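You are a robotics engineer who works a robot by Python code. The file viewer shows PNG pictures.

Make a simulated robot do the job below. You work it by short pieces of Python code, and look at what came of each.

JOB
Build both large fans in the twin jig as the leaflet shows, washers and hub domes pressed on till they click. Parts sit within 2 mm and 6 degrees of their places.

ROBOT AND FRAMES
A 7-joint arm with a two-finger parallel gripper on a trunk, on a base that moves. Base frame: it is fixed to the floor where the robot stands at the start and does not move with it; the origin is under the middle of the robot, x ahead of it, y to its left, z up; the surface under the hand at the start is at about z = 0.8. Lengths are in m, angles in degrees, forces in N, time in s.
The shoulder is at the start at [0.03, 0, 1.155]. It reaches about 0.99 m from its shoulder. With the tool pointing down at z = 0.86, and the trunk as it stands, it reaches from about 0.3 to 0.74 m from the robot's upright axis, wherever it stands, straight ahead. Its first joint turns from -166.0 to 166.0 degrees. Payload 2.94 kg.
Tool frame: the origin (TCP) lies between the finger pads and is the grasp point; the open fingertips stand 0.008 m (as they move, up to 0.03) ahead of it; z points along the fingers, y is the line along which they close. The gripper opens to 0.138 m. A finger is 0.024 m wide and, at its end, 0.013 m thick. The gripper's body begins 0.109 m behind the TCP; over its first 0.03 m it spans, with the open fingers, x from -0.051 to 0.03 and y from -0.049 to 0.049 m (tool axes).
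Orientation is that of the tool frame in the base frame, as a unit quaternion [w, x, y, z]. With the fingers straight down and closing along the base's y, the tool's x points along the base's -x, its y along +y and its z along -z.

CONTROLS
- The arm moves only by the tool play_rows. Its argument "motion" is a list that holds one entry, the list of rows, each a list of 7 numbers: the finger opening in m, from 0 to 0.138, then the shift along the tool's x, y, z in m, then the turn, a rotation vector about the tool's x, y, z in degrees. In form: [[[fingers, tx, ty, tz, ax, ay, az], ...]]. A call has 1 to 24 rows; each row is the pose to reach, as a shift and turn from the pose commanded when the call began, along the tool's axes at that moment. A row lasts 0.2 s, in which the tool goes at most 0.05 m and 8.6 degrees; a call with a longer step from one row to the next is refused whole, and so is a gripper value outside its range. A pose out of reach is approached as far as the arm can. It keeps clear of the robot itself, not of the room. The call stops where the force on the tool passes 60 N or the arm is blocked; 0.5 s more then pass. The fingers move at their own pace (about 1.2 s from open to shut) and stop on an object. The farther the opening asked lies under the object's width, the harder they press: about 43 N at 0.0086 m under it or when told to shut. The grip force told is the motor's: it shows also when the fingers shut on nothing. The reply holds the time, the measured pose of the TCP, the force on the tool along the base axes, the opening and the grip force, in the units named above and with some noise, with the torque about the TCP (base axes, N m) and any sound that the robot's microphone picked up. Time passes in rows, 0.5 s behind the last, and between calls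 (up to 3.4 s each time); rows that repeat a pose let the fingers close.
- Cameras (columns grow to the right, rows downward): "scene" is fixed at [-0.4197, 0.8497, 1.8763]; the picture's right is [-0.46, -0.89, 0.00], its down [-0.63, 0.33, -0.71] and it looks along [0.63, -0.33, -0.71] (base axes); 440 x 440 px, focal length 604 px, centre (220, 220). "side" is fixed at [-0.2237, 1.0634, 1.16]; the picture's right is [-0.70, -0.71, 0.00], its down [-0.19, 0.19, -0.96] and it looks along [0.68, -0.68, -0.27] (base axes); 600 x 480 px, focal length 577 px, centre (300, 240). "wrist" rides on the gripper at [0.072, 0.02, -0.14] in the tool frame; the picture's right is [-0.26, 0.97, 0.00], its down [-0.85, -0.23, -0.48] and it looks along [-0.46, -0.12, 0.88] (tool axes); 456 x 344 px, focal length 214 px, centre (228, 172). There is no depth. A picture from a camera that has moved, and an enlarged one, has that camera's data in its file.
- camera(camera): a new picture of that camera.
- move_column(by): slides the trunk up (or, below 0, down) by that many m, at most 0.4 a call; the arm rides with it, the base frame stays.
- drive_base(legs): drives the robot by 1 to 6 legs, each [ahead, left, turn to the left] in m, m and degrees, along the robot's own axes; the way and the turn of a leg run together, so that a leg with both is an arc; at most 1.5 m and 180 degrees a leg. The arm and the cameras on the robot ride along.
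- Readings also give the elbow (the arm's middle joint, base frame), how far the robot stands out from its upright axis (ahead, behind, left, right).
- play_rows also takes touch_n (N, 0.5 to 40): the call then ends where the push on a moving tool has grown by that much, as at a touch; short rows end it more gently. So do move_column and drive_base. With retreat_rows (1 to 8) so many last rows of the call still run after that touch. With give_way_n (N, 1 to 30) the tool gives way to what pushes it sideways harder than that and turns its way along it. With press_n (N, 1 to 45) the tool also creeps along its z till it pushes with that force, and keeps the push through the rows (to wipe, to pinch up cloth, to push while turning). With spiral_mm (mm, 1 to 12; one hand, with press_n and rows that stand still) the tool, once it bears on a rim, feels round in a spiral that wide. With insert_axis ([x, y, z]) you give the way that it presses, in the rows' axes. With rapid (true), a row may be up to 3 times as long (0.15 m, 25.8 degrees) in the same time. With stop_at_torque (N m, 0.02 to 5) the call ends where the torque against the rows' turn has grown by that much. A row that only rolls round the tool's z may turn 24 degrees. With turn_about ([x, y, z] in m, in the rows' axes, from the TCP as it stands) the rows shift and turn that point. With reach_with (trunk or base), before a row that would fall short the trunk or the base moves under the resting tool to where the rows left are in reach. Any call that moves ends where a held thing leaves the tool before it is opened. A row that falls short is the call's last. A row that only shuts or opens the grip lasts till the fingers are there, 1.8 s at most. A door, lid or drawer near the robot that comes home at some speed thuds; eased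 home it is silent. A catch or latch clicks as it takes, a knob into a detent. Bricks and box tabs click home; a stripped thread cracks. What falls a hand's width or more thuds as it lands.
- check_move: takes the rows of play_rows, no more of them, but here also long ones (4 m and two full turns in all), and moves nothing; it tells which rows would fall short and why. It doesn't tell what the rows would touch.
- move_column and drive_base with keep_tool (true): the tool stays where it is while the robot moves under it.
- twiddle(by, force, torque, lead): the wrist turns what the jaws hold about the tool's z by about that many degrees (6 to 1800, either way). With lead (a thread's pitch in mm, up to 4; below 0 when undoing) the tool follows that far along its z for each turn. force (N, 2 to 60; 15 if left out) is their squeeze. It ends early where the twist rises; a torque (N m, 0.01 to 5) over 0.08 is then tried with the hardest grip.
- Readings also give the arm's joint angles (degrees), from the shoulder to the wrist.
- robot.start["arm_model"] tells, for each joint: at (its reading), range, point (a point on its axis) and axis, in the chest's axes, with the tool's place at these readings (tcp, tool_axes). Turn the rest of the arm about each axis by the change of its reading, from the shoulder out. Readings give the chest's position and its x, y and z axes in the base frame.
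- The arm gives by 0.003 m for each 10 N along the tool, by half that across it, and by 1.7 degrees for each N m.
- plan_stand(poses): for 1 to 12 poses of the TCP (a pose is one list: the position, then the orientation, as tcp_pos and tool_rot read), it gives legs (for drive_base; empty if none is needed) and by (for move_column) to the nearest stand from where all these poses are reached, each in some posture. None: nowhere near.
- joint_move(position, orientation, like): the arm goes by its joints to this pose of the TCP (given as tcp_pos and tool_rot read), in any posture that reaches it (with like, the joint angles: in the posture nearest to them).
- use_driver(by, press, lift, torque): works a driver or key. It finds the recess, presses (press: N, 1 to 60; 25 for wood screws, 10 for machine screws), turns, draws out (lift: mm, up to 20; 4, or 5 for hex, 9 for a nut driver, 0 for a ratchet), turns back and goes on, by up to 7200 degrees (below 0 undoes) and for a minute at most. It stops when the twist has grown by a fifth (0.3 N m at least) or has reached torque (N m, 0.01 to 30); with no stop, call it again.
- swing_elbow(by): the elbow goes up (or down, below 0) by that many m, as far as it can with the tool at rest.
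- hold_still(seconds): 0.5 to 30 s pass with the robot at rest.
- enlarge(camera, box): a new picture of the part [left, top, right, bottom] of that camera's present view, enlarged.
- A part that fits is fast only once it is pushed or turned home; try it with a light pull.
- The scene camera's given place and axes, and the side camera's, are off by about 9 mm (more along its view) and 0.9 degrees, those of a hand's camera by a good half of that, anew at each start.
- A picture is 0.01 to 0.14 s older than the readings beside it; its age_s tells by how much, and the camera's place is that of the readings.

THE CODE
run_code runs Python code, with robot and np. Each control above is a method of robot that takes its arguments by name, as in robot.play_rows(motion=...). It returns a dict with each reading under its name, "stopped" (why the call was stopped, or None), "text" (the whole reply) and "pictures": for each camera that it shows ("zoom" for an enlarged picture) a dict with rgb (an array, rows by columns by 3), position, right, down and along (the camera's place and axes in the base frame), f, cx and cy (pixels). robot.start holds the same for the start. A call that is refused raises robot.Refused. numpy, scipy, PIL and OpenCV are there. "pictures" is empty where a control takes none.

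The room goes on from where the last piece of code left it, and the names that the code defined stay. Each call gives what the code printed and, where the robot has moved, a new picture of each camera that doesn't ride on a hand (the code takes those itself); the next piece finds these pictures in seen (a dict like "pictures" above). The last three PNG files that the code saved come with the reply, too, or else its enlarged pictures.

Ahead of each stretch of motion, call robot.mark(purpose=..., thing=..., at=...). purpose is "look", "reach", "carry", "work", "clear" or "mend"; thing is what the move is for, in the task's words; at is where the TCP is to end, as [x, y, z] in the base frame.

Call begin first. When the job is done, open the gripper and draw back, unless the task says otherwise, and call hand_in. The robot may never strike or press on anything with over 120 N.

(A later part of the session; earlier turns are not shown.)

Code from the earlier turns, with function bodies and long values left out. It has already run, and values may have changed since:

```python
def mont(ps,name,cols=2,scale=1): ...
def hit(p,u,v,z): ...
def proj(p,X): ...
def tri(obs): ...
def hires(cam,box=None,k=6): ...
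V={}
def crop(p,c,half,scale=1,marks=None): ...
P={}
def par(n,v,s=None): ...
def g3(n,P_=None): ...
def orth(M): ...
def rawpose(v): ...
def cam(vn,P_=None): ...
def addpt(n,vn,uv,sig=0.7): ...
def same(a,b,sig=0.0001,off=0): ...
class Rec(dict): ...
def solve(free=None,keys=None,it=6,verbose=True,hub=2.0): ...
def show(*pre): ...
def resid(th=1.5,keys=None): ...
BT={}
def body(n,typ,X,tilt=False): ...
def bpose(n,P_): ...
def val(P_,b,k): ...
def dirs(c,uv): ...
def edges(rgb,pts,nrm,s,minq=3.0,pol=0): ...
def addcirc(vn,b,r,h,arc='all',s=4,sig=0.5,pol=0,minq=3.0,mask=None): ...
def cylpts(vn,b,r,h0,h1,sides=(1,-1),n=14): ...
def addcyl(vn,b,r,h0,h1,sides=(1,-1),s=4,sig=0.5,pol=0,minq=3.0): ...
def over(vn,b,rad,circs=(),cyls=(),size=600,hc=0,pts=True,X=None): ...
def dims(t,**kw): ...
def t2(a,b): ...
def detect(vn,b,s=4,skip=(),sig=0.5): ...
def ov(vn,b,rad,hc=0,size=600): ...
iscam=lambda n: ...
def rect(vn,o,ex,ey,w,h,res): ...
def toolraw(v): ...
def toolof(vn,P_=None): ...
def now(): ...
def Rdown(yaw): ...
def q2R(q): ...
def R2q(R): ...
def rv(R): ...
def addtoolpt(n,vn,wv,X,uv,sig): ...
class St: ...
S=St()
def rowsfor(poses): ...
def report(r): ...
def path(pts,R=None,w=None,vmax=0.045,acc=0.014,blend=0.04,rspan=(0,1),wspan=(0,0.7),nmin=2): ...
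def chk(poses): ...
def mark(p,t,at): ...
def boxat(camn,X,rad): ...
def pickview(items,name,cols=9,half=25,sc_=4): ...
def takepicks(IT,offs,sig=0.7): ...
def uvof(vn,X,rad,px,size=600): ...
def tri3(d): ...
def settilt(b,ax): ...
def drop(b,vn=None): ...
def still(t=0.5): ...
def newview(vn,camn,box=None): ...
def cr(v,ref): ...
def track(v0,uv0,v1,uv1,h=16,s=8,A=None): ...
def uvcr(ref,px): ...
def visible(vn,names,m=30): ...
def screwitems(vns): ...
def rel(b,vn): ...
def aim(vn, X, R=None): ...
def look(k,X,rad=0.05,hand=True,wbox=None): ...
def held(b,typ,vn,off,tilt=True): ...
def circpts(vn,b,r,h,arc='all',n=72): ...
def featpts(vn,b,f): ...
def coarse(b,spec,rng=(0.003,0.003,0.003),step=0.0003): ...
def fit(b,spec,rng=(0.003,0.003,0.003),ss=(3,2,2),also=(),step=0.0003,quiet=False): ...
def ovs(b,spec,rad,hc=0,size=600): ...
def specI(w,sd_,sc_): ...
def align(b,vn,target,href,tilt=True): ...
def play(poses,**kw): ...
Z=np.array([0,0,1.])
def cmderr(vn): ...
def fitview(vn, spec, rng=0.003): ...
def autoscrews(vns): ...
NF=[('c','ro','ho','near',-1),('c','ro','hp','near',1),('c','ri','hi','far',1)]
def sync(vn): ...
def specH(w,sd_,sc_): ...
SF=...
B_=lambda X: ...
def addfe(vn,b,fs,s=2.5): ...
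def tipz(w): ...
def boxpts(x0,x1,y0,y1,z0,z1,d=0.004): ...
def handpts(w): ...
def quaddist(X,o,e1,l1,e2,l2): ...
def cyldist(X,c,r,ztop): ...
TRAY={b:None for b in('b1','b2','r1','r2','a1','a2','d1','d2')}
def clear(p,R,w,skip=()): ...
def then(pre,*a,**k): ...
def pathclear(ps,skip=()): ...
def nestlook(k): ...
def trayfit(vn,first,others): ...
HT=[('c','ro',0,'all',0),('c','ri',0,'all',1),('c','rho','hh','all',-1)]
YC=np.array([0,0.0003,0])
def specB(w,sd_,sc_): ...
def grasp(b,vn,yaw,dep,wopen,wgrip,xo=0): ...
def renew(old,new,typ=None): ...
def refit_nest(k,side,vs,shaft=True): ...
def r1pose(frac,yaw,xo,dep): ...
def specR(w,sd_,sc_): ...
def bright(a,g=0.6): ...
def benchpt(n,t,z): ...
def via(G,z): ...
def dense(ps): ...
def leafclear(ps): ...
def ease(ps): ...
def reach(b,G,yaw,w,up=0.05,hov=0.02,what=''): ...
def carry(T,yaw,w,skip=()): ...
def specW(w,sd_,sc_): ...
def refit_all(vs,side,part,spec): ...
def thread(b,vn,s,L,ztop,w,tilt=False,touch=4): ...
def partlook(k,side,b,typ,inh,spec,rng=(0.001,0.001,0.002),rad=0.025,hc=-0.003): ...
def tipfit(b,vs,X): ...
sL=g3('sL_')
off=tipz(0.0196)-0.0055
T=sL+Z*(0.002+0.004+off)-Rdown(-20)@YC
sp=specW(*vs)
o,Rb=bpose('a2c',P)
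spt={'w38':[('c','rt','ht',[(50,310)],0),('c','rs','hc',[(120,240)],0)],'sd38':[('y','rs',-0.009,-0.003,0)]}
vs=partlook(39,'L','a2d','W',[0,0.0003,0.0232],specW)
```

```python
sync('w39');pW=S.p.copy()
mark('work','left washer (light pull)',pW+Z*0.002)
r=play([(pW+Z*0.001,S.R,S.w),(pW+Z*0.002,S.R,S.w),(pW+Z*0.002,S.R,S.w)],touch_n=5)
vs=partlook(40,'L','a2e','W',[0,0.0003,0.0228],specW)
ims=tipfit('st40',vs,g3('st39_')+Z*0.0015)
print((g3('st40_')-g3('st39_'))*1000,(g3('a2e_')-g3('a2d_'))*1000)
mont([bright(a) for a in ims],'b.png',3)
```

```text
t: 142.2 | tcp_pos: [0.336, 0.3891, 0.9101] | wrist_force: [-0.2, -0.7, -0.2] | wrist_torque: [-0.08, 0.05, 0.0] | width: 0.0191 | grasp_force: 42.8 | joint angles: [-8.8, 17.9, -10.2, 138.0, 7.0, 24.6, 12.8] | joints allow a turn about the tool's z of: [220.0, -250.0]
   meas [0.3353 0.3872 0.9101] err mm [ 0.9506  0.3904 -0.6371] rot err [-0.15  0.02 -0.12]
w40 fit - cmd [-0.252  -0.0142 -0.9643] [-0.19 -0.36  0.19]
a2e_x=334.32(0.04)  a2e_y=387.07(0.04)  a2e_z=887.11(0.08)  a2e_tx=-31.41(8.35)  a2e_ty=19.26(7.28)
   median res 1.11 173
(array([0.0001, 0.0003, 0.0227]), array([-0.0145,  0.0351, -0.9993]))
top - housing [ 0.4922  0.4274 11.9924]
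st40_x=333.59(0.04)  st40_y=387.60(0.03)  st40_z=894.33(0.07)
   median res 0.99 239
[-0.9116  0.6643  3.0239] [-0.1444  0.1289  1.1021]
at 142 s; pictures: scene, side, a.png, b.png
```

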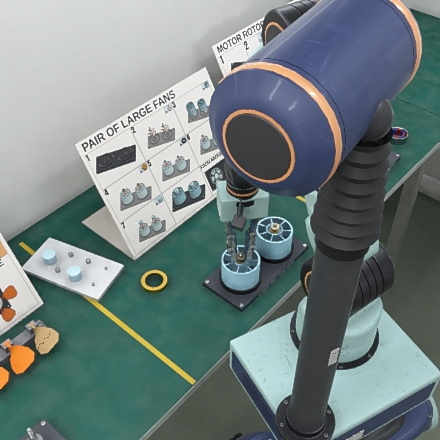

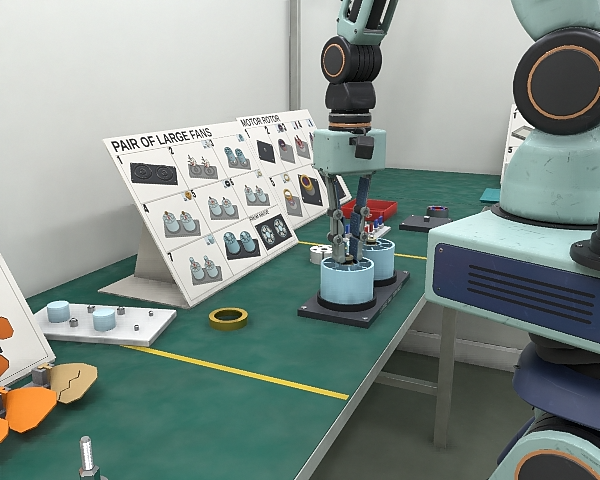

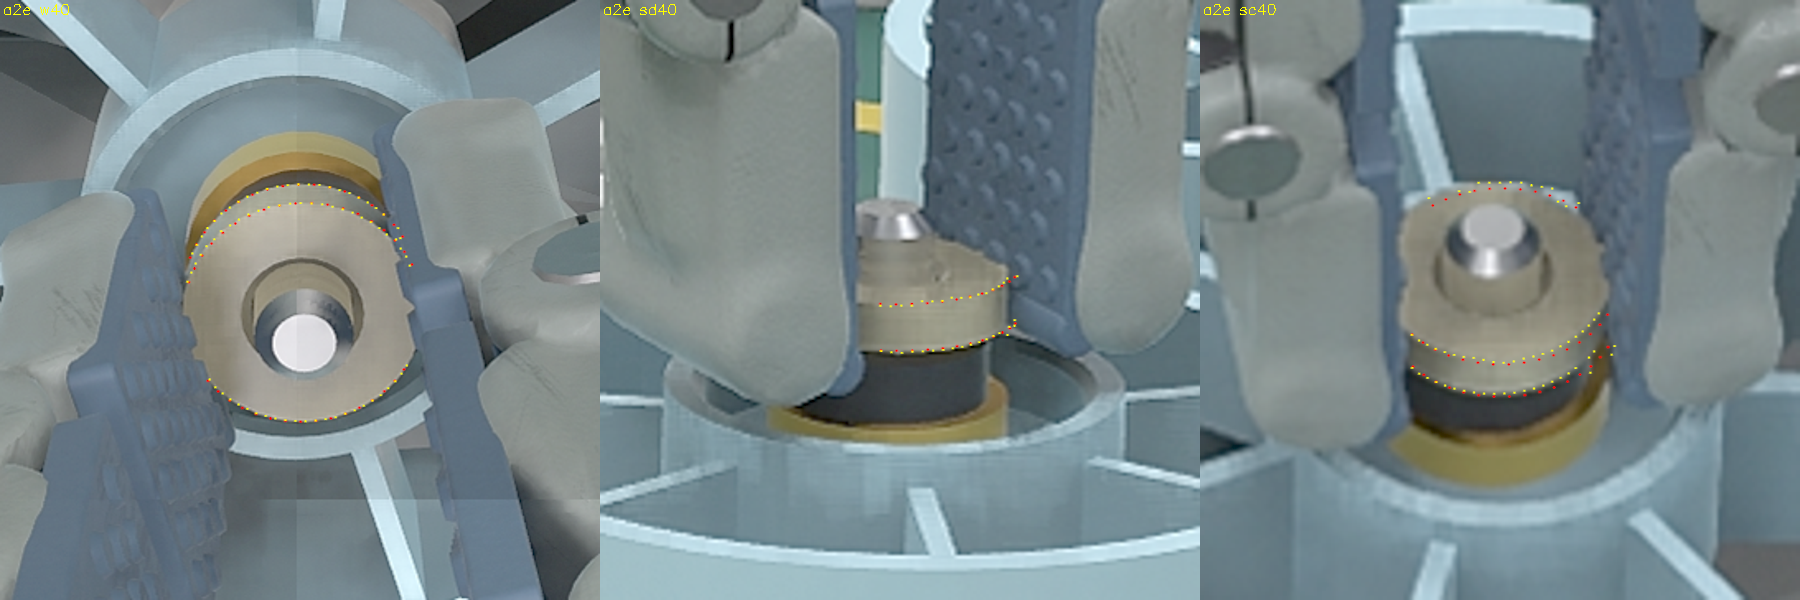

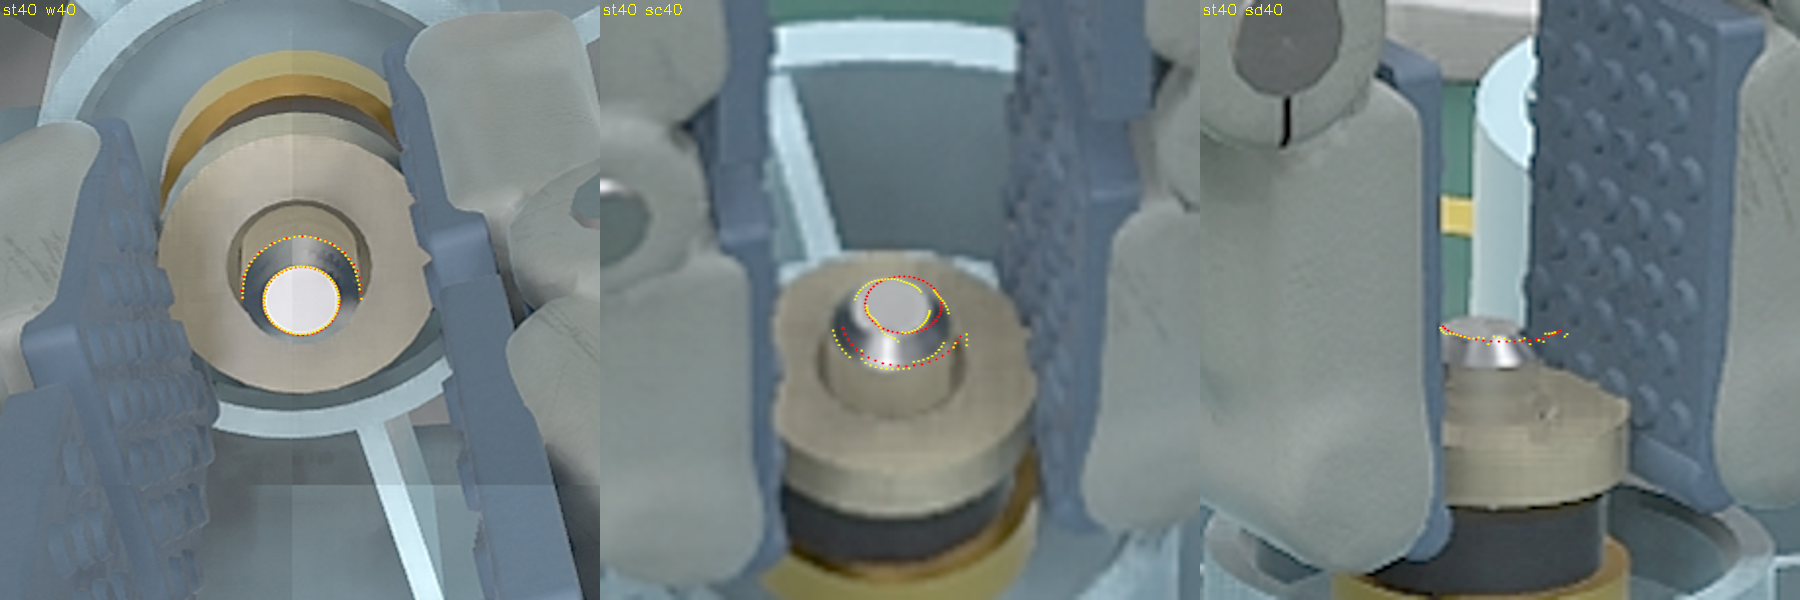

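```python
drop('st40');body('st40','I',g3('st39_')+Z*0.0008)
sp={vs[0]:[('c','rt','ht','all',-1),('c','rs','hc',[(-100,100)],0)],vs[2]:[('c','rt','ht','all',0),('c','rs','hc','near',0)],vs[1]:[('c','rs','hc','near',0)]}
fit('st40',sp,(0.0004,0.0004,0.0012),step=0.0002)
print((g3('st40_')-g3('st39_'))*1000)
a=over('sd39','st39',0.02,[('c','rs','hc','near')[1:4]],[],hc=-0.003,size=700);b=over('sd40','st39',0.02,[('c','rs','hc','near')[1:4]],[],hc=-0.003,size=700)
mont([bright(a),bright(b)],'a.png',2)
```

```text
st40_x=334.38(0.04)  st40_y=387.05(0.03)  st40_z=892.25(0.07)
   median res 0.58 228
[-0.1172  0.1128  0.9464]
at 142 s; pictures: a.png
```

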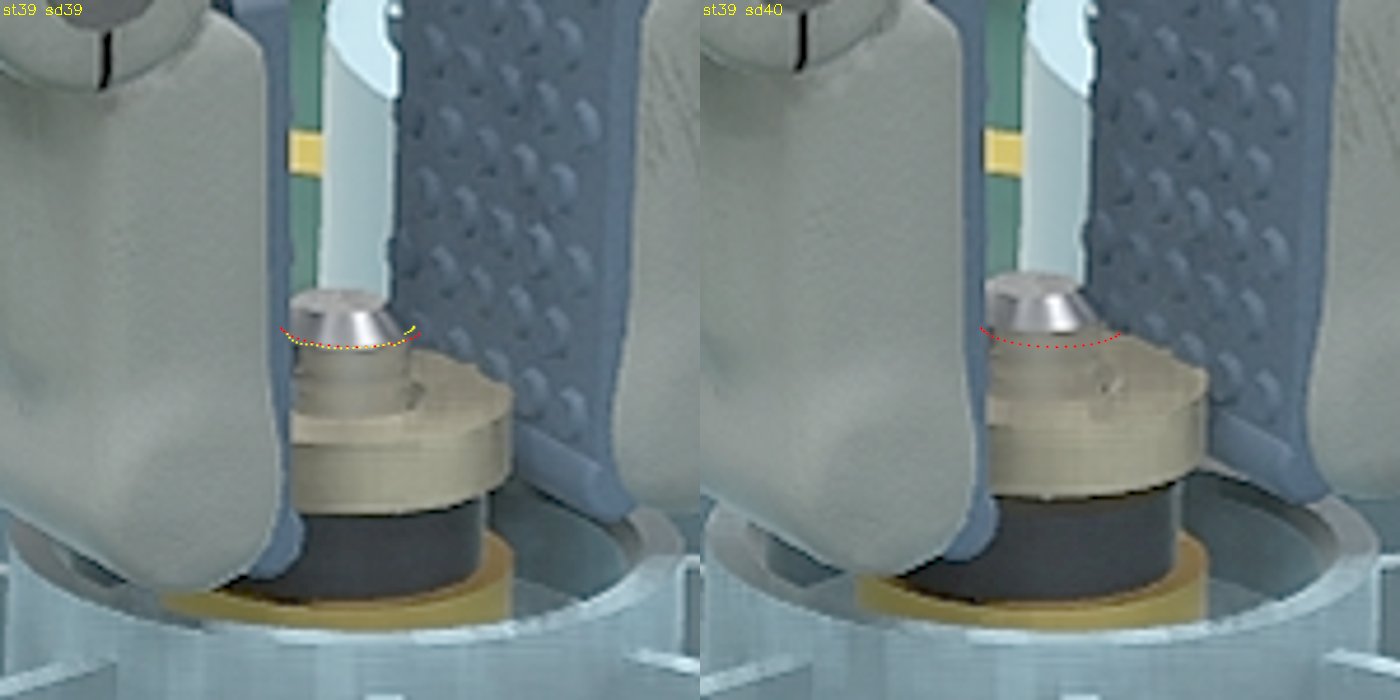

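```python
for b in('d1','d2'):
    for yaw in(-10,0,10,15,20,25,30,40):
        G=g3(b+'_')+Z*(tipz(0.031)-0.012)
        print(b,yaw,clear(G,Rdown(yaw),0.043,[b]))
print(S.r['text'])
```

```text
d1 -10 [('p3 finger', 15.5), ('p1 finger', 19.5), ('p3 knuckle', 26.9), ('p1 knuckle', 29.1)]
d1 0 [('p1 finger', 14.1), ('p3 finger', 21.2), ('p1 knuckle', 26.1), ('p3 knuckle', 29.8)]
d1 10 [('p1 finger', 10.4), ('p1 knuckle', 24.5), ('p3 finger', 25.7), ('p2 finger', 30.5)]
d1 15 [('p1 finger', 9.8), ('p1 knuckle', 24.5), ('p3 finger', 27.6), ('p2 finger', 30.7)]
d1 20 [('p1 finger', 10.2), ('p1 knuckle', 24.5), ('p3 finger', 29.6), ('p2 finger', 31.5)]
d1 25 [('p1 finger', 11.1), ('p1 knuckle', 24.5), ('p3 finger', 31.7), ('p2 finger', 32.8)]
d1 30 [('p1 finger', 11.7), ('p1 knuckle', 24.5), ('p3 finger', 33.8), ('p2 finger', 34.6)]
d1 40 [('p1 finger', 11.6), ('p1 knuckle', 24.5), ('p4 finger', 33.0), ('p4 knuckle', 34.9)]
d2 -10 [('p4 finger', 9.4), ('p3 finger', 24.0), ('p4 knuckle', 24.4), ('L0 body', 27.1)]
d2 0 [('p4 finger', 8.7), ('p4 knuckle', 24.4), ('p3 finger', 28.3), ('L0 body', 31.8)]
d2 10 [('p4 finger', 7.4), ('p4 knuckle', 24.4), ('p3 finger', 29.9), ('L0 body', 34.6)]
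d2 15 [('p4 finger', 8.2), ('p4 knuckle', 24.4), ('p3 finger', 27.7), ('p3 knuckle', 34.5)]
d2 20 [('p4 finger', 9.9), ('p4 knuckle', 24.7), ('p3 finger', 25.6), ('p3 knuckle', 32.9)]
d2 25 [('p4 finger', 12.3), ('p3 finger', 23.4), ('p4 knuckle', 25.6), ('p3 knuckle', 31.4)]
d2 30 [('p4 finger', 15.0), ('p3 finger', 21.3), ('p4 knuckle', 26.8), ('L0 body', 29.8)]
d2 40 [('p3 finger', 17.4), ('p4 finger', 20.8), ('L0 body', 26.7), ('p3 knuckle', 27.8)]
t: 142.2
tcp_pos: [0.336, 0.3891, 0.9101]
tool_rot: [0.0, 0.173, 0.985, -0.001]
wrist_force: [-0.2, -0.7, -0.2]
wrist_torque: [-0.08, 0.05, 0.0]
width: 0.0191
grasp_force: 42.8
joint angles: [-8.8, 17.9, -10.2, 138.0, 7.0, 24.6, 12.8]
elbow: [0.1586, 0.4076, 1.4877]
joints allow a turn about the tool's z of: [220.0, -250.0]
trunk travel left (down, up): [-0.375, 0.079]
robot x, y, heading: [-0.0105, 0.3924, -0.1]
stands out: [0.401, 0.283, 0.286, 0.283]
chest position: [-0.0128, 0.3916, 1.1538]
chest axes: [[1.0, 0.0, 0.0], [0.0, 1.0, 0.0002], [0.0, -0.0002, 1.0]]
at 142 s; pictures: none, as the robot has not moved
```

```python
sync('w40');pB=S.p-Z*0.0012
mark('clear','left washer',pB)
r=play([(pB,S.R,S.w),(pB,S.R,0.028)])
SF['D']=[('c','rt',0,'all',-1)]
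G=g3('d1_')+Z*(tipz(0.031)-0.012)
r=reach('d1',G,10,0.043,up=0.045,hov=0.02,what='first hub dome')
vs=look(41,g3('d1_'),0.05,hand=False)
mont([bright(V[v]['rgb']) for v in vs],'a.png',3)
```

```text
t: 142.9 | tcp_pos: [0.336, 0.3869, 0.9097] | wrist_force: [0.1, -0.2, 0.0] | wrist_torque: [-0.01, -0.01, 0.01] | width: 0.0275 | grasp_force: 0.0 | joint angles: [-8.9, 18.1, -10.2, 138.0, 7.0, 24.4, 12.8] | joints allow a turn about the tool's z of: [220.0, -250.0]
   meas [0.3351 0.3885 0.9093] err mm [0.9678 1.648  0.7359] rot err [-0.28  0.01 -0.06]
17 [(('p1 finger', 22.1), 15), (('p1 finger', 22.1), 16), (('p1 finger', 23.5), 14)] 0.049894080793009464
t: 146.4 | tcp_pos: [0.5189, 0.7125, 0.8728] | wrist_force: [0.3, -0.2, -0.3] | wrist_torque: [0.0, -0.02, 0.0] | width: 0.0426 | grasp_force: 0.1 | joint angles: [-32.1, 52.6, 0.7, 77.9, -0.6, 49.7, 23.2] | joints allow a turn about the tool's z of: [180.0, -230.0]
   meas [0.5183 0.7115 0.8727] err mm [2.3246 0.5086 0.8173] rot err [-0.05  0.31 -0.36]
at 146 s; pictures: scene, side, 2003_zoom.png, 2004_zoom.png, 2005_zoom.png
```

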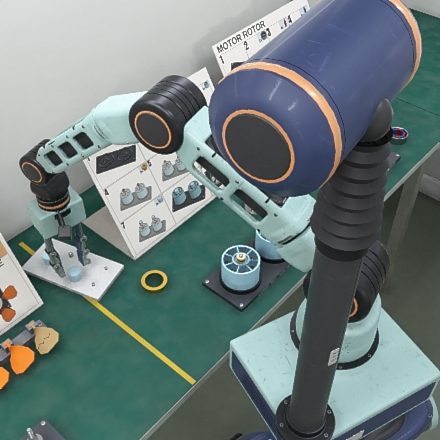

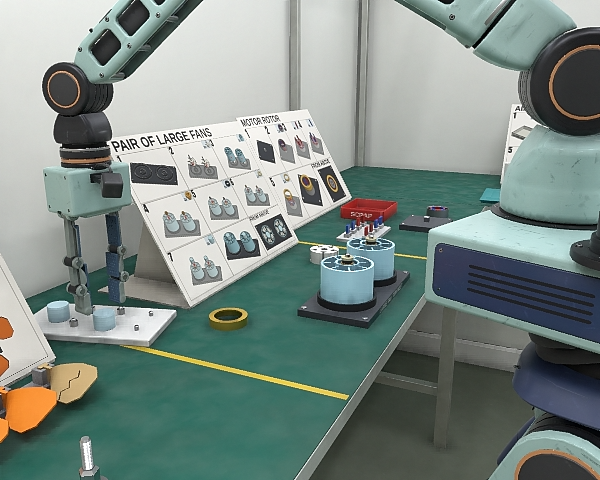

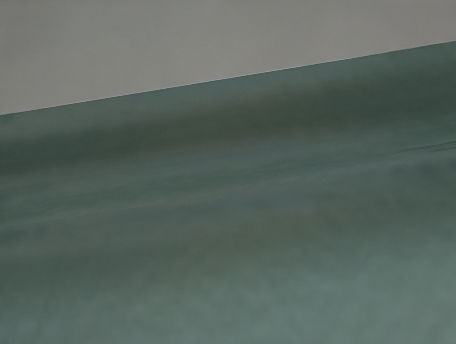

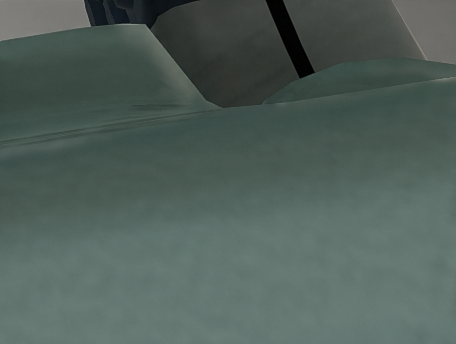

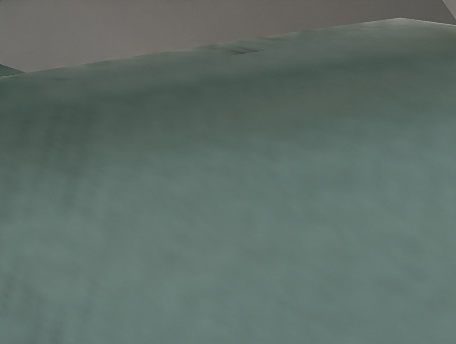

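```python
trayfit('w41','d1',['d2'])
def specD(w,sd_,sc_): return {w:[('c','rt',0,[(-60,60),(120,240)],-1),('c','ro','hb',[(-55,55)],0)],sd_:[('c','ro','hc',[(-10,80)],0),('c','ro','hb',[(-10,80)],0)],sc_:[('c','rt',0,[(-50,60),(140,220)],0),('c','ro','hb','near',0)]}
full=[('c','rt',0,'all',-1),('c','ro','hc','near',-1),('c','ro','hb','near',0)]
mont([bright(a) for a in ovs('d1',{v:full for v in vs},0.035,-0.01)],'a.png',3)
```

```text
w41 fit - cmd [2.4038 1.3006 0.6988] [-0.01  0.3  -0.28]
(array([ 0.0024, -0.0009,  0.038 ]), array([ 0.0052,  0.0007, -1.    ]))
at 146 s; pictures: a.png
```

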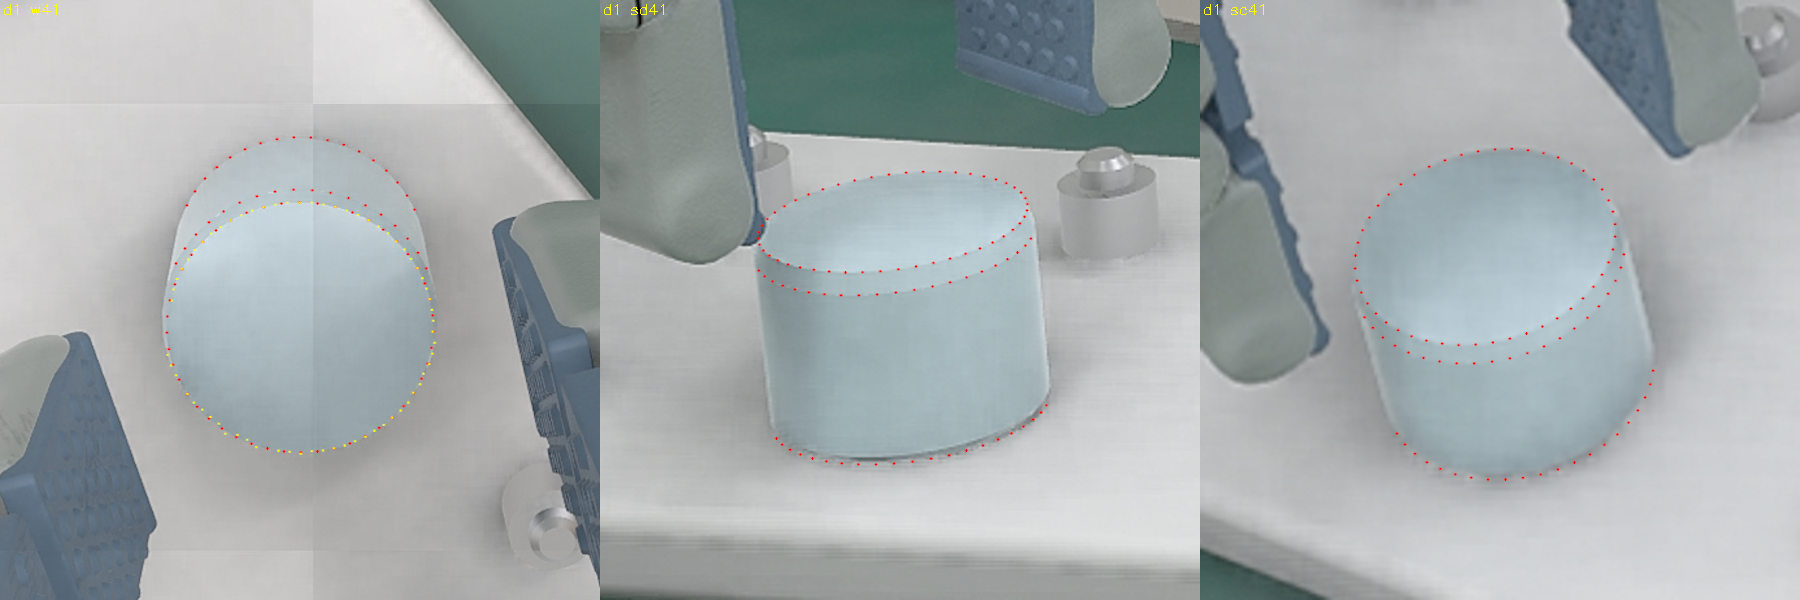

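```python
sync('w41')
grasp('d1','w41',10,0.012,0.043,0.018)
inD=tipz(0.031)-0.012
hR=g3('hR_');T=np.r_[hR[:2],0.8912+0.0025+0.0235+inD]-Rdown(-22)@YC
mark('carry','first hub dome',np.r_[T[:2],0.8947+inD]);TRAY.pop('d1') if isinstance(TRAY,dict) else TRAY.remove('d1')
r=carry(T,-22,0.018)
vs=look(42,g3('sR_'),0.06,hand=False)
fitview(vs[0],{'hR':HT,'hL':HT,'nL':NF[:2],'nR':NF[:2]},0.003);cmderr(vs[0])
held('d1c','D',vs[0],[0,0.0003,inD])
mont([bright(a) for a in ovs('d1c',{v:full for v in vs},0.045,-0.02)],'a.png',3)
```

```text
t: 148.5 | tcp_pos: [0.5145, 0.7095, 0.8506] | wrist_force: [0.6, 0.2, 0.1] | mean force: [0.08, -0.06, 0.2] | wrist_torque: [0.02, 0.0, 0.03] | width: 0.0306 | grasp_force: 42.5 | joint angles: [-32.5, 54.1, 0.5, 79.2, -1.0, 46.7, 23.2] | joints allow a turn about the tool's z of: [180.0, -230.0]
   meas [0.5158 0.7106 0.8512] err mm [-0.2526 -0.1151 -0.6642] rot err [-0.18  0.07 -0.13]
20 [(('p1 finger', 21.2), 0), (('p1 finger', 22.4), 1), (('p1 finger', 31.2), 2)] 0.05466348396360735
t: 152.6 | tcp_pos: [0.3752, 0.2727, 0.9352] | wrist_force: [0.2, -0.5, -0.2] | wrist_torque: [0.0, 0.0, 0.01] | width: 0.0306 | grasp_force: 43.1 | joint angles: [6.9, 20.6, -12.8, 126.6, 7.4, 33.5, -2.8] | joints allow a turn about the tool's z of: [230.0, -230.0]
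   meas [0.3768 0.2729 0.9338] err mm [ 0.4396 -0.4227 -0.6122] rot err [-0.46  0.03 -0.18]
w42 fit - cmd [-0.9798 -1.8975 -0.0963] [-0.04  0.14 -0.13]
at 153 s; pictures: scene, side, a.png
```

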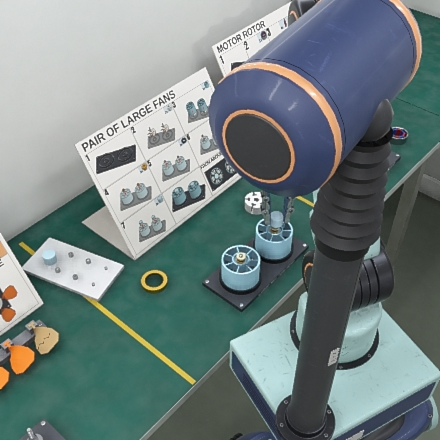

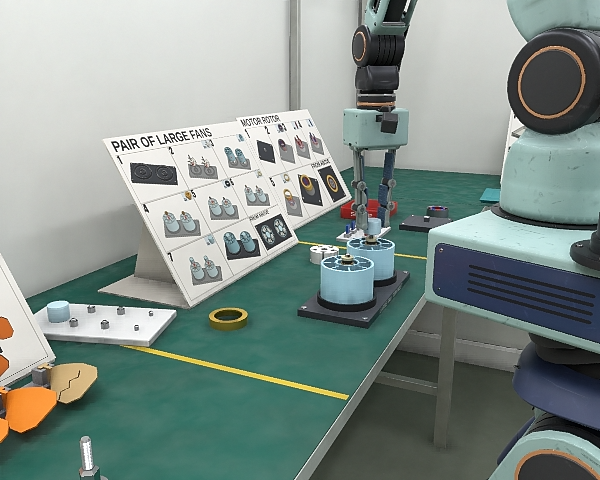

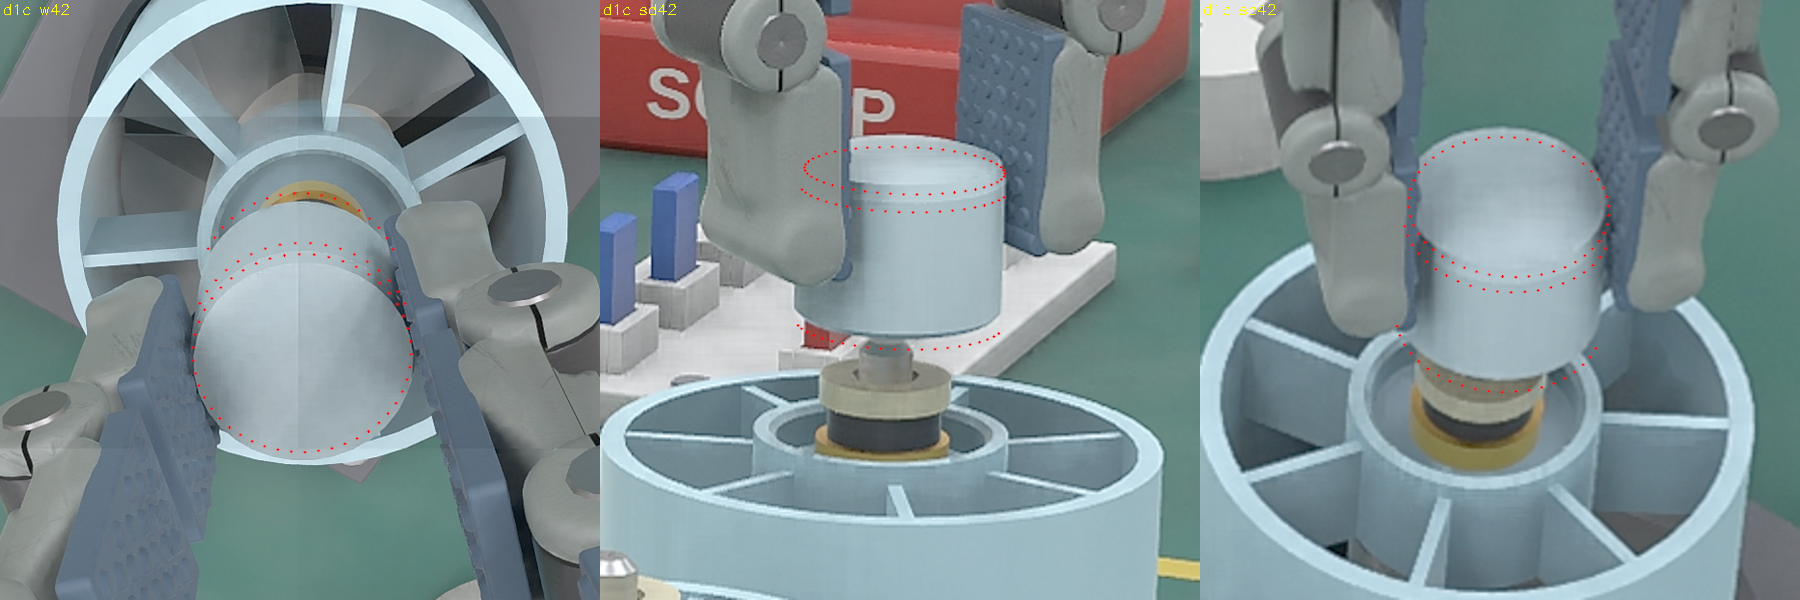

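```python
par('D.hs',-0.0229,0.0005)
def specD(w,sd_,sc_): return {w:[('c','rt',0,[(-60,60)],0),('c','rt',0,[(130,230)],0)][:0]+[('c','rt',0,[(-60,60),(130,230)],0),('c','ro','hs',[(-45,45)],0)],sd_:[('c','rt',0,[(-20,70),(140,200)],0),('c','ro','hs',[(-60,80)],0),('y','ro',-0.021,-0.017,0)],sc_:[('c','rt',0,[(-60,60),(130,230)],0),('c','ro','hs',[(-55,55)],0)]}
sp=specD(*vs);P['d1c_z']+=0.0013
fit('d1c',sp,(0.001,0.001,0.001),step=0.0002,also=('D.hs',));print(P['D.hs'],rel('d1c',vs[0]))
refit_all(vs,'R','d1c',sp)
print((g3('d1c_')-g3('hR_'))*1000)
mont([bright(a) for a in ovs('d1c',sp,0.03,-0.012)]+[bright(a) for a in ovs('hR',{v:HT for v in vs},0.048,0)],'a.png',3)
```

```text
d1c_x=376.07(0.04)  d1c_y=271.49(0.04)  d1c_z=918.46(0.06)  d1c_tx=-6.48(2.60)  d1c_ty=0.72(2.45)
   median res 0.79 210
-0.023068713579314847 (array([-0.0006,  0.0004,  0.0159]), array([ 0.0038,  0.0047, -1.    ]))
hR_x=376.49(0.03)  hR_y=273.71(0.03)  hR_z=874.92(0.04)
   median res 0.46 529
w42 fit - cmd [-0.9181 -1.8143 -0.1245] [-0.07  0.16 -0.11]
d1c_x=376.10(0.04)  d1c_y=271.56(0.04)  d1c_z=918.45(0.05)  d1c_tx=-7.77(2.53)  d1c_ty=1.72(2.27)
   median res 0.76 210
(array([-0.0006,  0.0003,  0.0159]), array([ 0.0034,  0.0056, -1.    ]))
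housing-nest [ 0.6187  0.0601 53.8855] shaft-nest [ 0.5624 -0.4562 70.1004]
('c', 'hL', 'ro', 0, 'w42') 10 (-0.9, 1.35)
('c', 'hL', 'ri', 0, 'w42') 19 (-0.35, 1.08)
('c', 'hL', 'rho', 'hh', 'w42') 8 (-1.17, 1.94)
('c', 'd1c', 'ro', 'hs', 'sd42') 28 (0.93, 1.48)
[-0.3862 -2.1569 43.5331]
at 153 s; pictures: a.png
```

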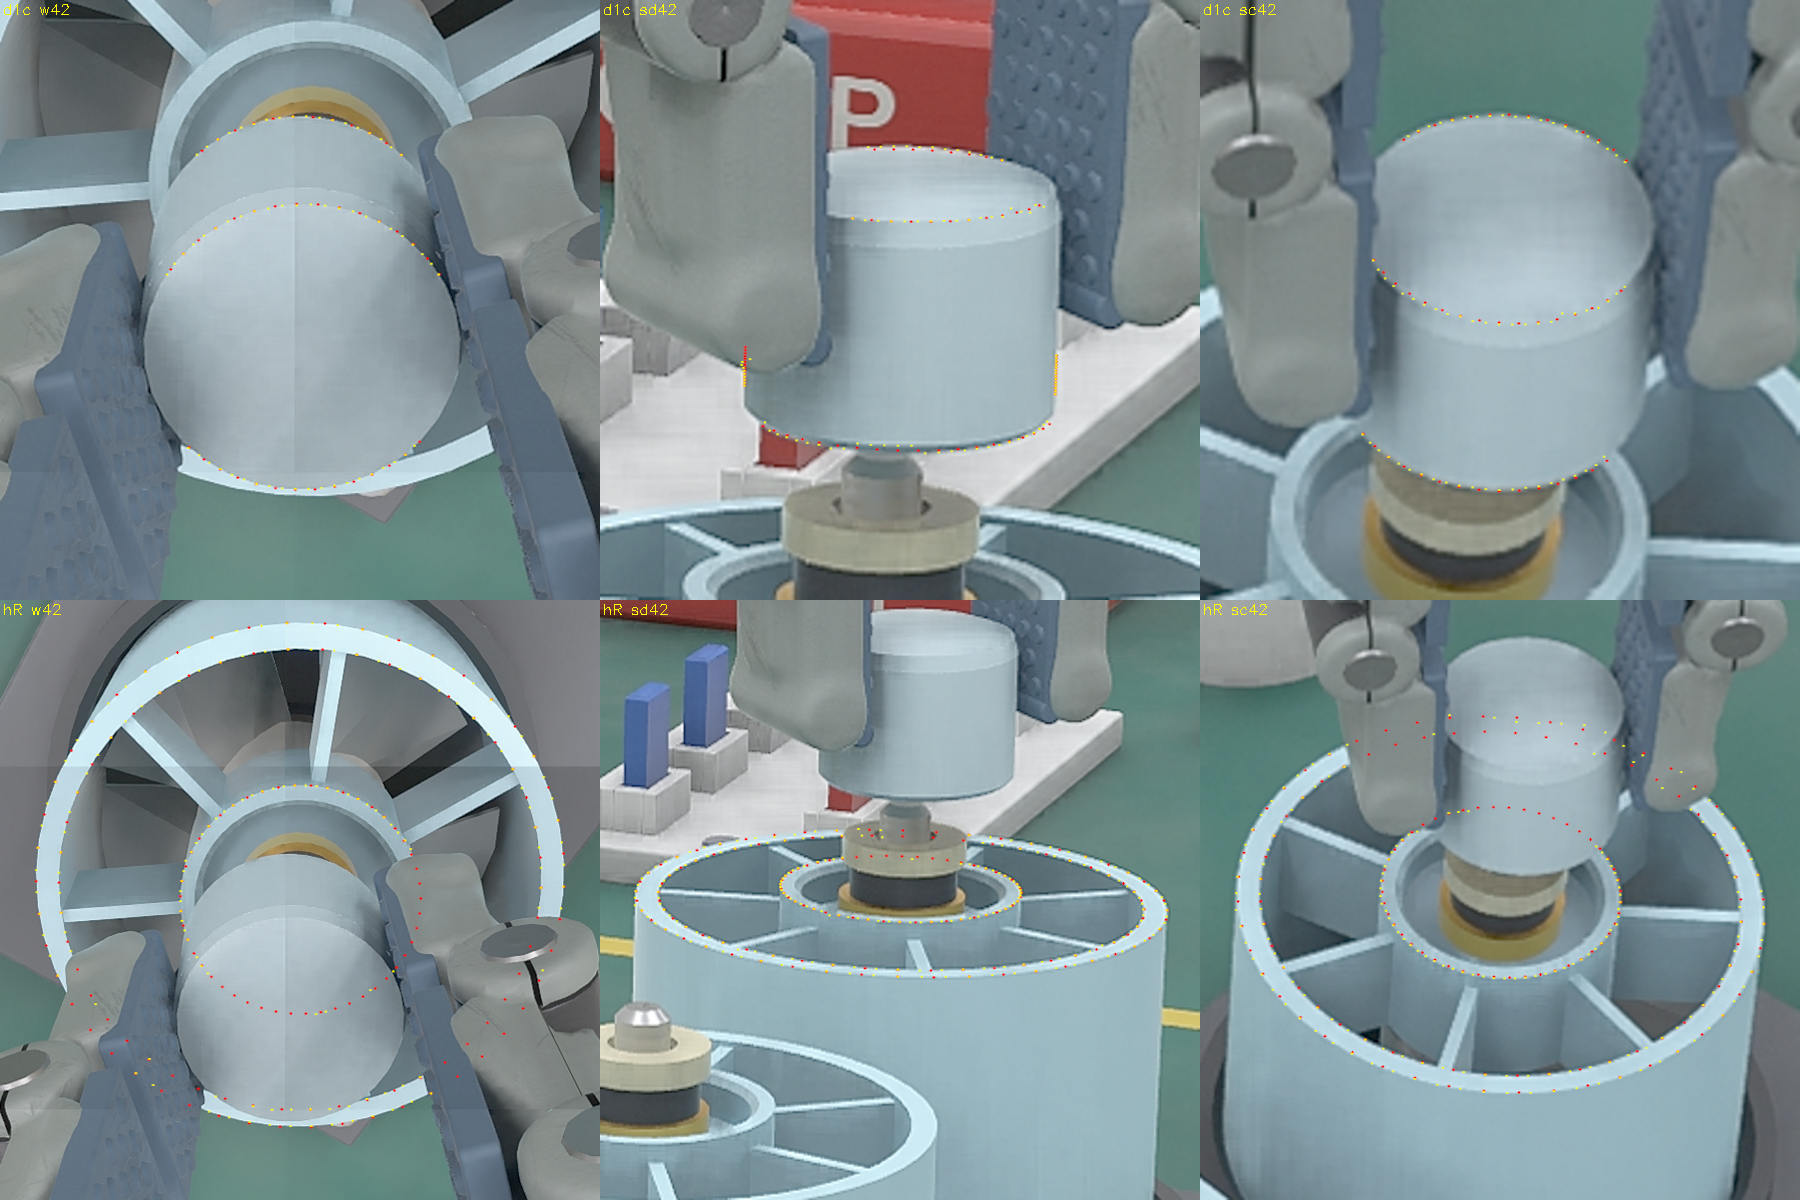

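```python
def domedown(b,vn,h,ztop,w,touch=4):
    sync(vn);c=g3(h+'_');L=0.0236
    A,RA=align(b,vn,np.r_[c[:2],0.8912],-L,False);hh=S.p[2]-A[2];end=ztop-(0.8912+L)
    ds=[max(0.0015,hh-0.001),0,-0.003,-0.007,-0.011,-0.0135,-0.0155,end+0.0025,end+0.001,end]
    print(hh,end,(A-S.p)*1000)
    return play([(A+Z*d,RA,w) for d in ds],touch_n=touch)
r=domedown('d1c','w42','hR',0.8947,0.018)
print(r['text'][:400])
vs=partlook(43,'R','d1d','D',[-0.0006,0.0003,0.0159],specD,rad=0.03,hc=-0.012)
```

```text
0.003653730927896892 -0.020099999999999896 [ 0.4269  2.3403 -3.6537]
t: 154.8 | tcp_pos: [0.3744, 0.275, 0.9119] | wrist_force: [-0.5, -0.6, 2.6] | wrist_torque: [-0.01, 0.0, -0.02] | width: 0.0306 | grasp_force: 42.4 | joint angles: [7.5, 23.7, -11.7, 127.2, 8.7, 29.8, -3.6] | joints allow a turn about the tool's z of: [230.0, -230.0]
   meas [0.3763 0.2752 0.9113] err mm [0.4769 1.3977 0.7038] rot err [-0.32 -0.02 -0.27]
t: 154.8
tcp_pos: [0.3744, 0.275, 0.9119]
tool_rot: [0.001, 0.192, 0.981, -0.004]
wrist_force: [-0.5, -0.6, 2.6]
wrist_torque: [-0.01, 0.0, -0.02]
width: 0.0306
grasp_force: 42.4
joint angles: [7.5, 23.7, -11.7, 127.2, 8.7, 29.8, -3.6]
elbow: [0.1927, 0.3632, 1.4688]
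joints allow a turn about the tool's z of: [230.0, -230.0]
trunk travel left (down, up): [-0.375, 0.079]
robot x, y, heading: [-0.01
w43 fit - cmd [-0.1762  0.1812  1.2904] [0.1  0.23 0.09]
d1d_x=376.49(0.04)  d1d_y=273.89(0.04)  d1d_z=895.36(0.06)  d1d_tx=-24.65(2.85)  d1d_ty=7.45(2.36)
   median res 1.36 200
(array([-0.0009,  0.0002,  0.0165]), array([ 0.0067,  0.0257, -0.9996]))
top - housing [ 0.0044  0.1777 20.4375]
at 155 s; pictures: scene, side, a.png
```

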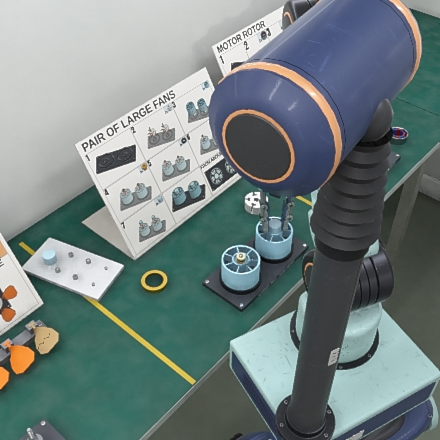

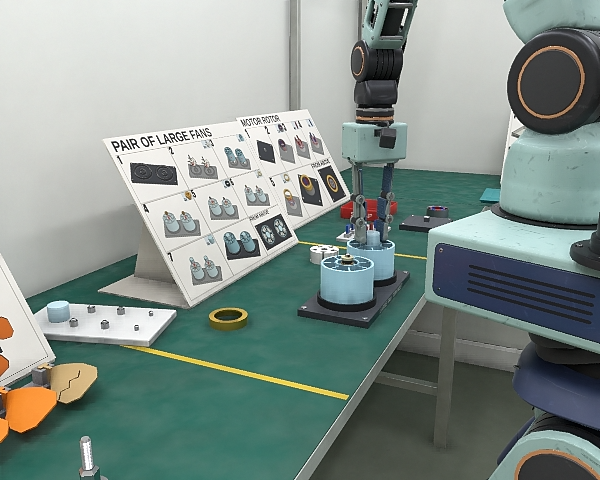

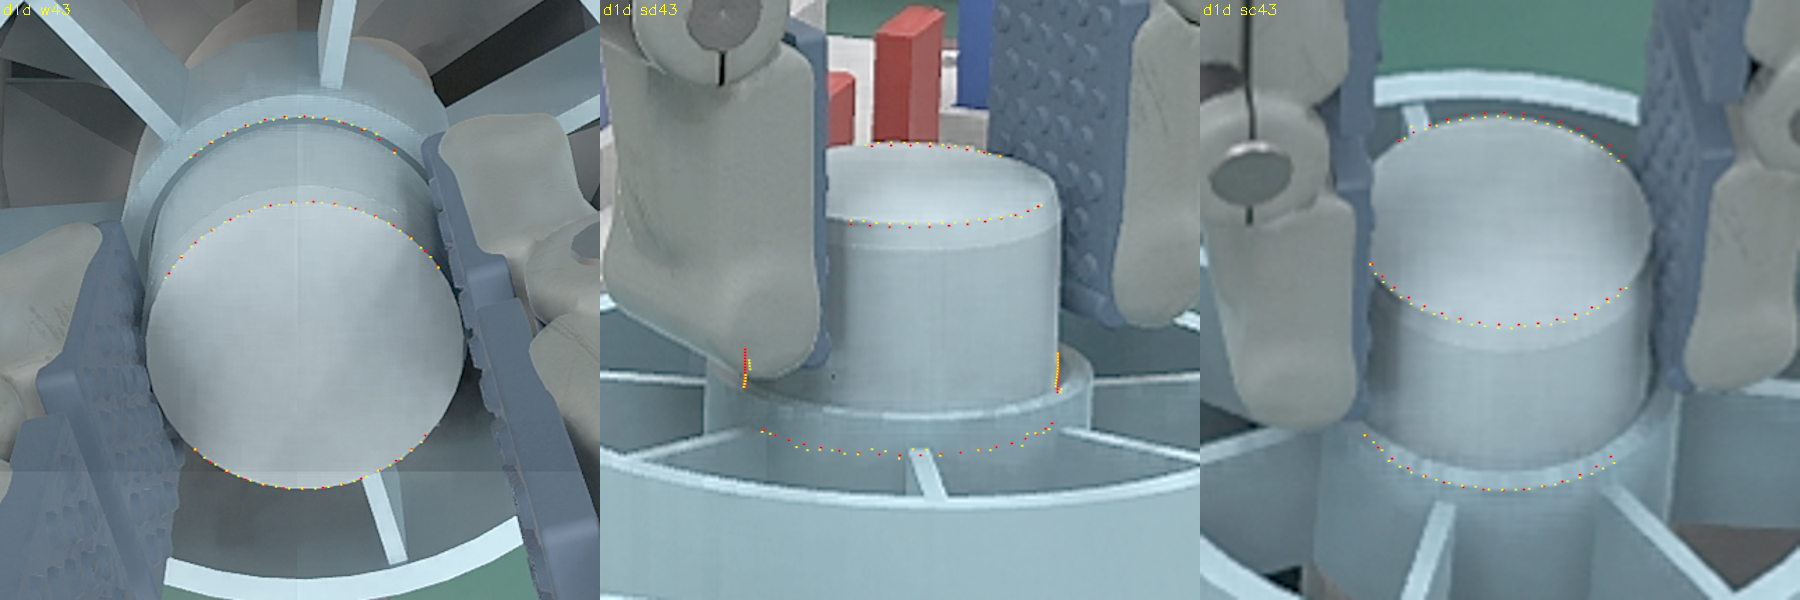

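```python
def specDT(w,sd_,sc_): return {w:[('c','rt',0,[(-60,60),(130,230)],0)],sd_:[('c','rt',0,[(-20,70),(140,200)],0),('c','ro','hc',[(-20,70)],0)],sc_:[('c','rt',0,[(-60,60),(130,230)],0)]}
drop('d1d');settilt('d1d',Z);fit('d1d',specDT(*vs),(0.0006,0.0006,0.001),step=0.0002);print(rel('d1d',vs[0]))
p0=S.p.copy();mark('work','first hub dome (press till it clicks)',p0)
r=play([(p0-Z*d,S.R,S.w) for d in(0.001,0.002,0.003,0.004,0.005,0.006,0.0065)],touch_n=16)
print([l for l in r['text'].split('\n') if 'heard' in l or 'sound' in l or 'stop' in l])
vs=partlook(44,'R','d1e','D',[-0.0006,0.0003,0.0159],specDT,rad=0.03,hc=-0.012)
```

```text
d1d_x=376.42(0.04)  d1d_y=273.97(0.05)  d1d_z=895.58(0.05)  d1d_tx=-10.03(4.42)  d1d_ty=3.32(4.31)
   median res 0.61 135
(array([-0.0008,  0.0002,  0.0163]), array([ 0.0051,  0.0106, -0.9999]))
t: 156.9 | tcp_pos: [0.3765, 0.2753, 0.9108] | wrist_force: [-0.7, -1.9, -0.2] | wrist_torque: [-0.09, 0.07, -0.05] | width: 0.0306 | grasp_force: 42.9 | joint angles: [7.6, 23.7, -11.6, 127.3, 8.8, 29.5, -3.7] | joints allow a turn about the tool's z of: [230.0, -230.0] | heard: snap | stopped in row 7: the force on the tool changed by as much as was asked; the commanded pose now lies on the row's line, as far along as the tool got
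   meas [0.3767 0.2746 0.912 ] err mm [0.8193 0.7156 7.9303] rot err [-0.3  -0.24 -0.28]
   stopped: stopped in row 7: the force on the tool changed by as much as was asked; the commanded pose now lies on the row's line, as far along as the tool got
['heard: snap', "stopped in row 7: the force on the tool changed by as much as was asked; the commanded pose now lies on the row's line, as far along as the tool got"]
w44 fit - cmd [-0.1627  0.2202 -0.2055] [-0.05 -0.08 -0.13]
d1e_x=376.54(0.04)  d1e_y=273.95(0.05)  d1e_z=894.80(0.05)  d1e_tx=-10.59(4.37)  d1e_ty=0.11(4.21)
   median res 0.51 135
(array([-0.0008,  0.0002,  0.0163]), array([ 0.0023,  0.0096, -1.    ]))
top - housing [ 0.0548  0.2394 19.8771]
at 157 s; pictures: scene, side, a.png
```

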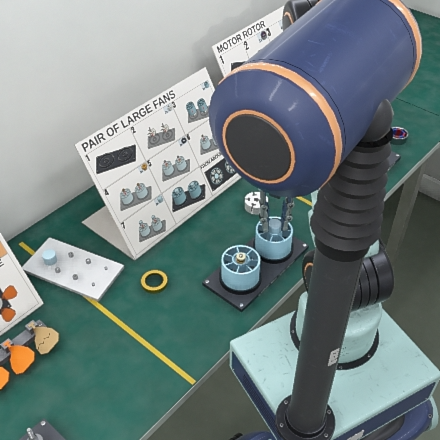

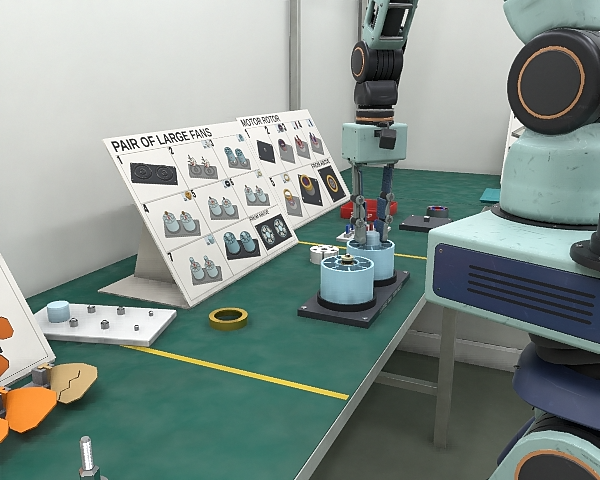

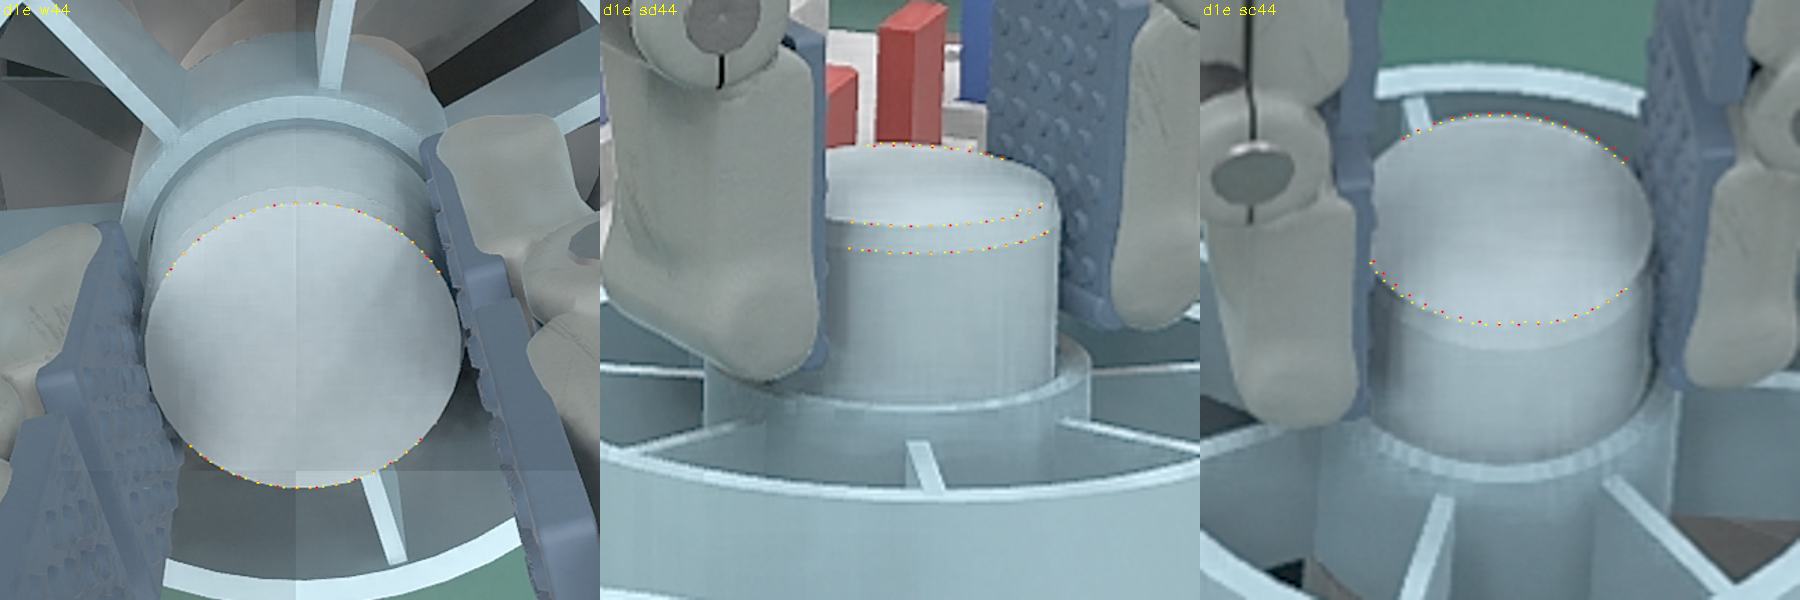

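```python
sync('w44');pW=S.p.copy()
mark('work','first hub dome (light pull)',pW+Z*0.0025)
r=play([(pW+Z*0.0012,S.R,S.w),(pW+Z*0.0025,S.R,S.w)],touch_n=6)
def pullcheck(k,side,b0,b1):
    h='h'+side;o_='L' if side=='R' else 'R'
    vs=look(k,g3('s'+side+'_'),0.055,hand=False)
    fitview(vs[0],{'h'+o_:HT,'nL':NF[:2],'nR':NF[:2]},0.003);cmderr(vs[0])
    body(b1,'D',g3(b0+'_')+Z*0.0012,True);fit(b1,specDT(*vs),(0.0006,0.0006,0.0016),step=0.0002)
    body('hp%d'%k,'H',g3(h+'_')+Z*0.001,True);fit('hp%d'%k,{v:HT for v in vs},(0.0006,0.0006,0.0016),step=0.0002)
    print('dome rose',(g3(b1+'_')-g3(b0+'_'))*1000,'housing rose',(g3('hp%d_'%k)-g3(h+'_'))*1000)
    mont([bright(over(v,h,0.048,[f[1:4] for f in HT],[],hc=0,size=800)) for v in('sd%d'%(k-1),vs[1])],'a.png',2);return vs
vs=pullcheck(45,'R','d1e','d1f')
```

```text
t: 157.6 | tcp_pos: [0.3756, 0.275, 0.9125] | wrist_force: [-1.0, -1.6, -1.5] | wrist_torque: [-0.23, 0.05, -0.02] | width: 0.0306 | grasp_force: 42.9 | joint angles: [7.1, 23.5, -11.8, 127.3, 8.4, 29.7, -3.2] | joints allow a turn about the tool's z of: [230.0, -230.0]
   meas [0.3762 0.2749 0.9126] err mm [ 0.4519  0.7927 -0.9977] rot err [-0.63 -0.08 -0.19]
w45 fit - cmd [-0.2179  0.7361 -2.4281] [-0.4  -0.23  0.13]
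d1f_x=375.90(0.04)  d1f_y=274.90(0.05)  d1f_z=896.08(0.05)  d1f_tx=-11.86(4.35)  d1f_ty=9.65(4.12)
   median res 0.43 136
hp45_x=376.09(0.02)  hp45_y=274.76(0.03)  hp45_z=876.27(0.04)  hp45_tx=-5.53(1.29)  hp45_ty=6.97(1.23)
   median res 0.66 465
dome rose [-0.6456  0.945   1.2822] housing rose [-0.4003  1.0499  1.3459]
at 158 s; pictures: scene, side, a.png
```

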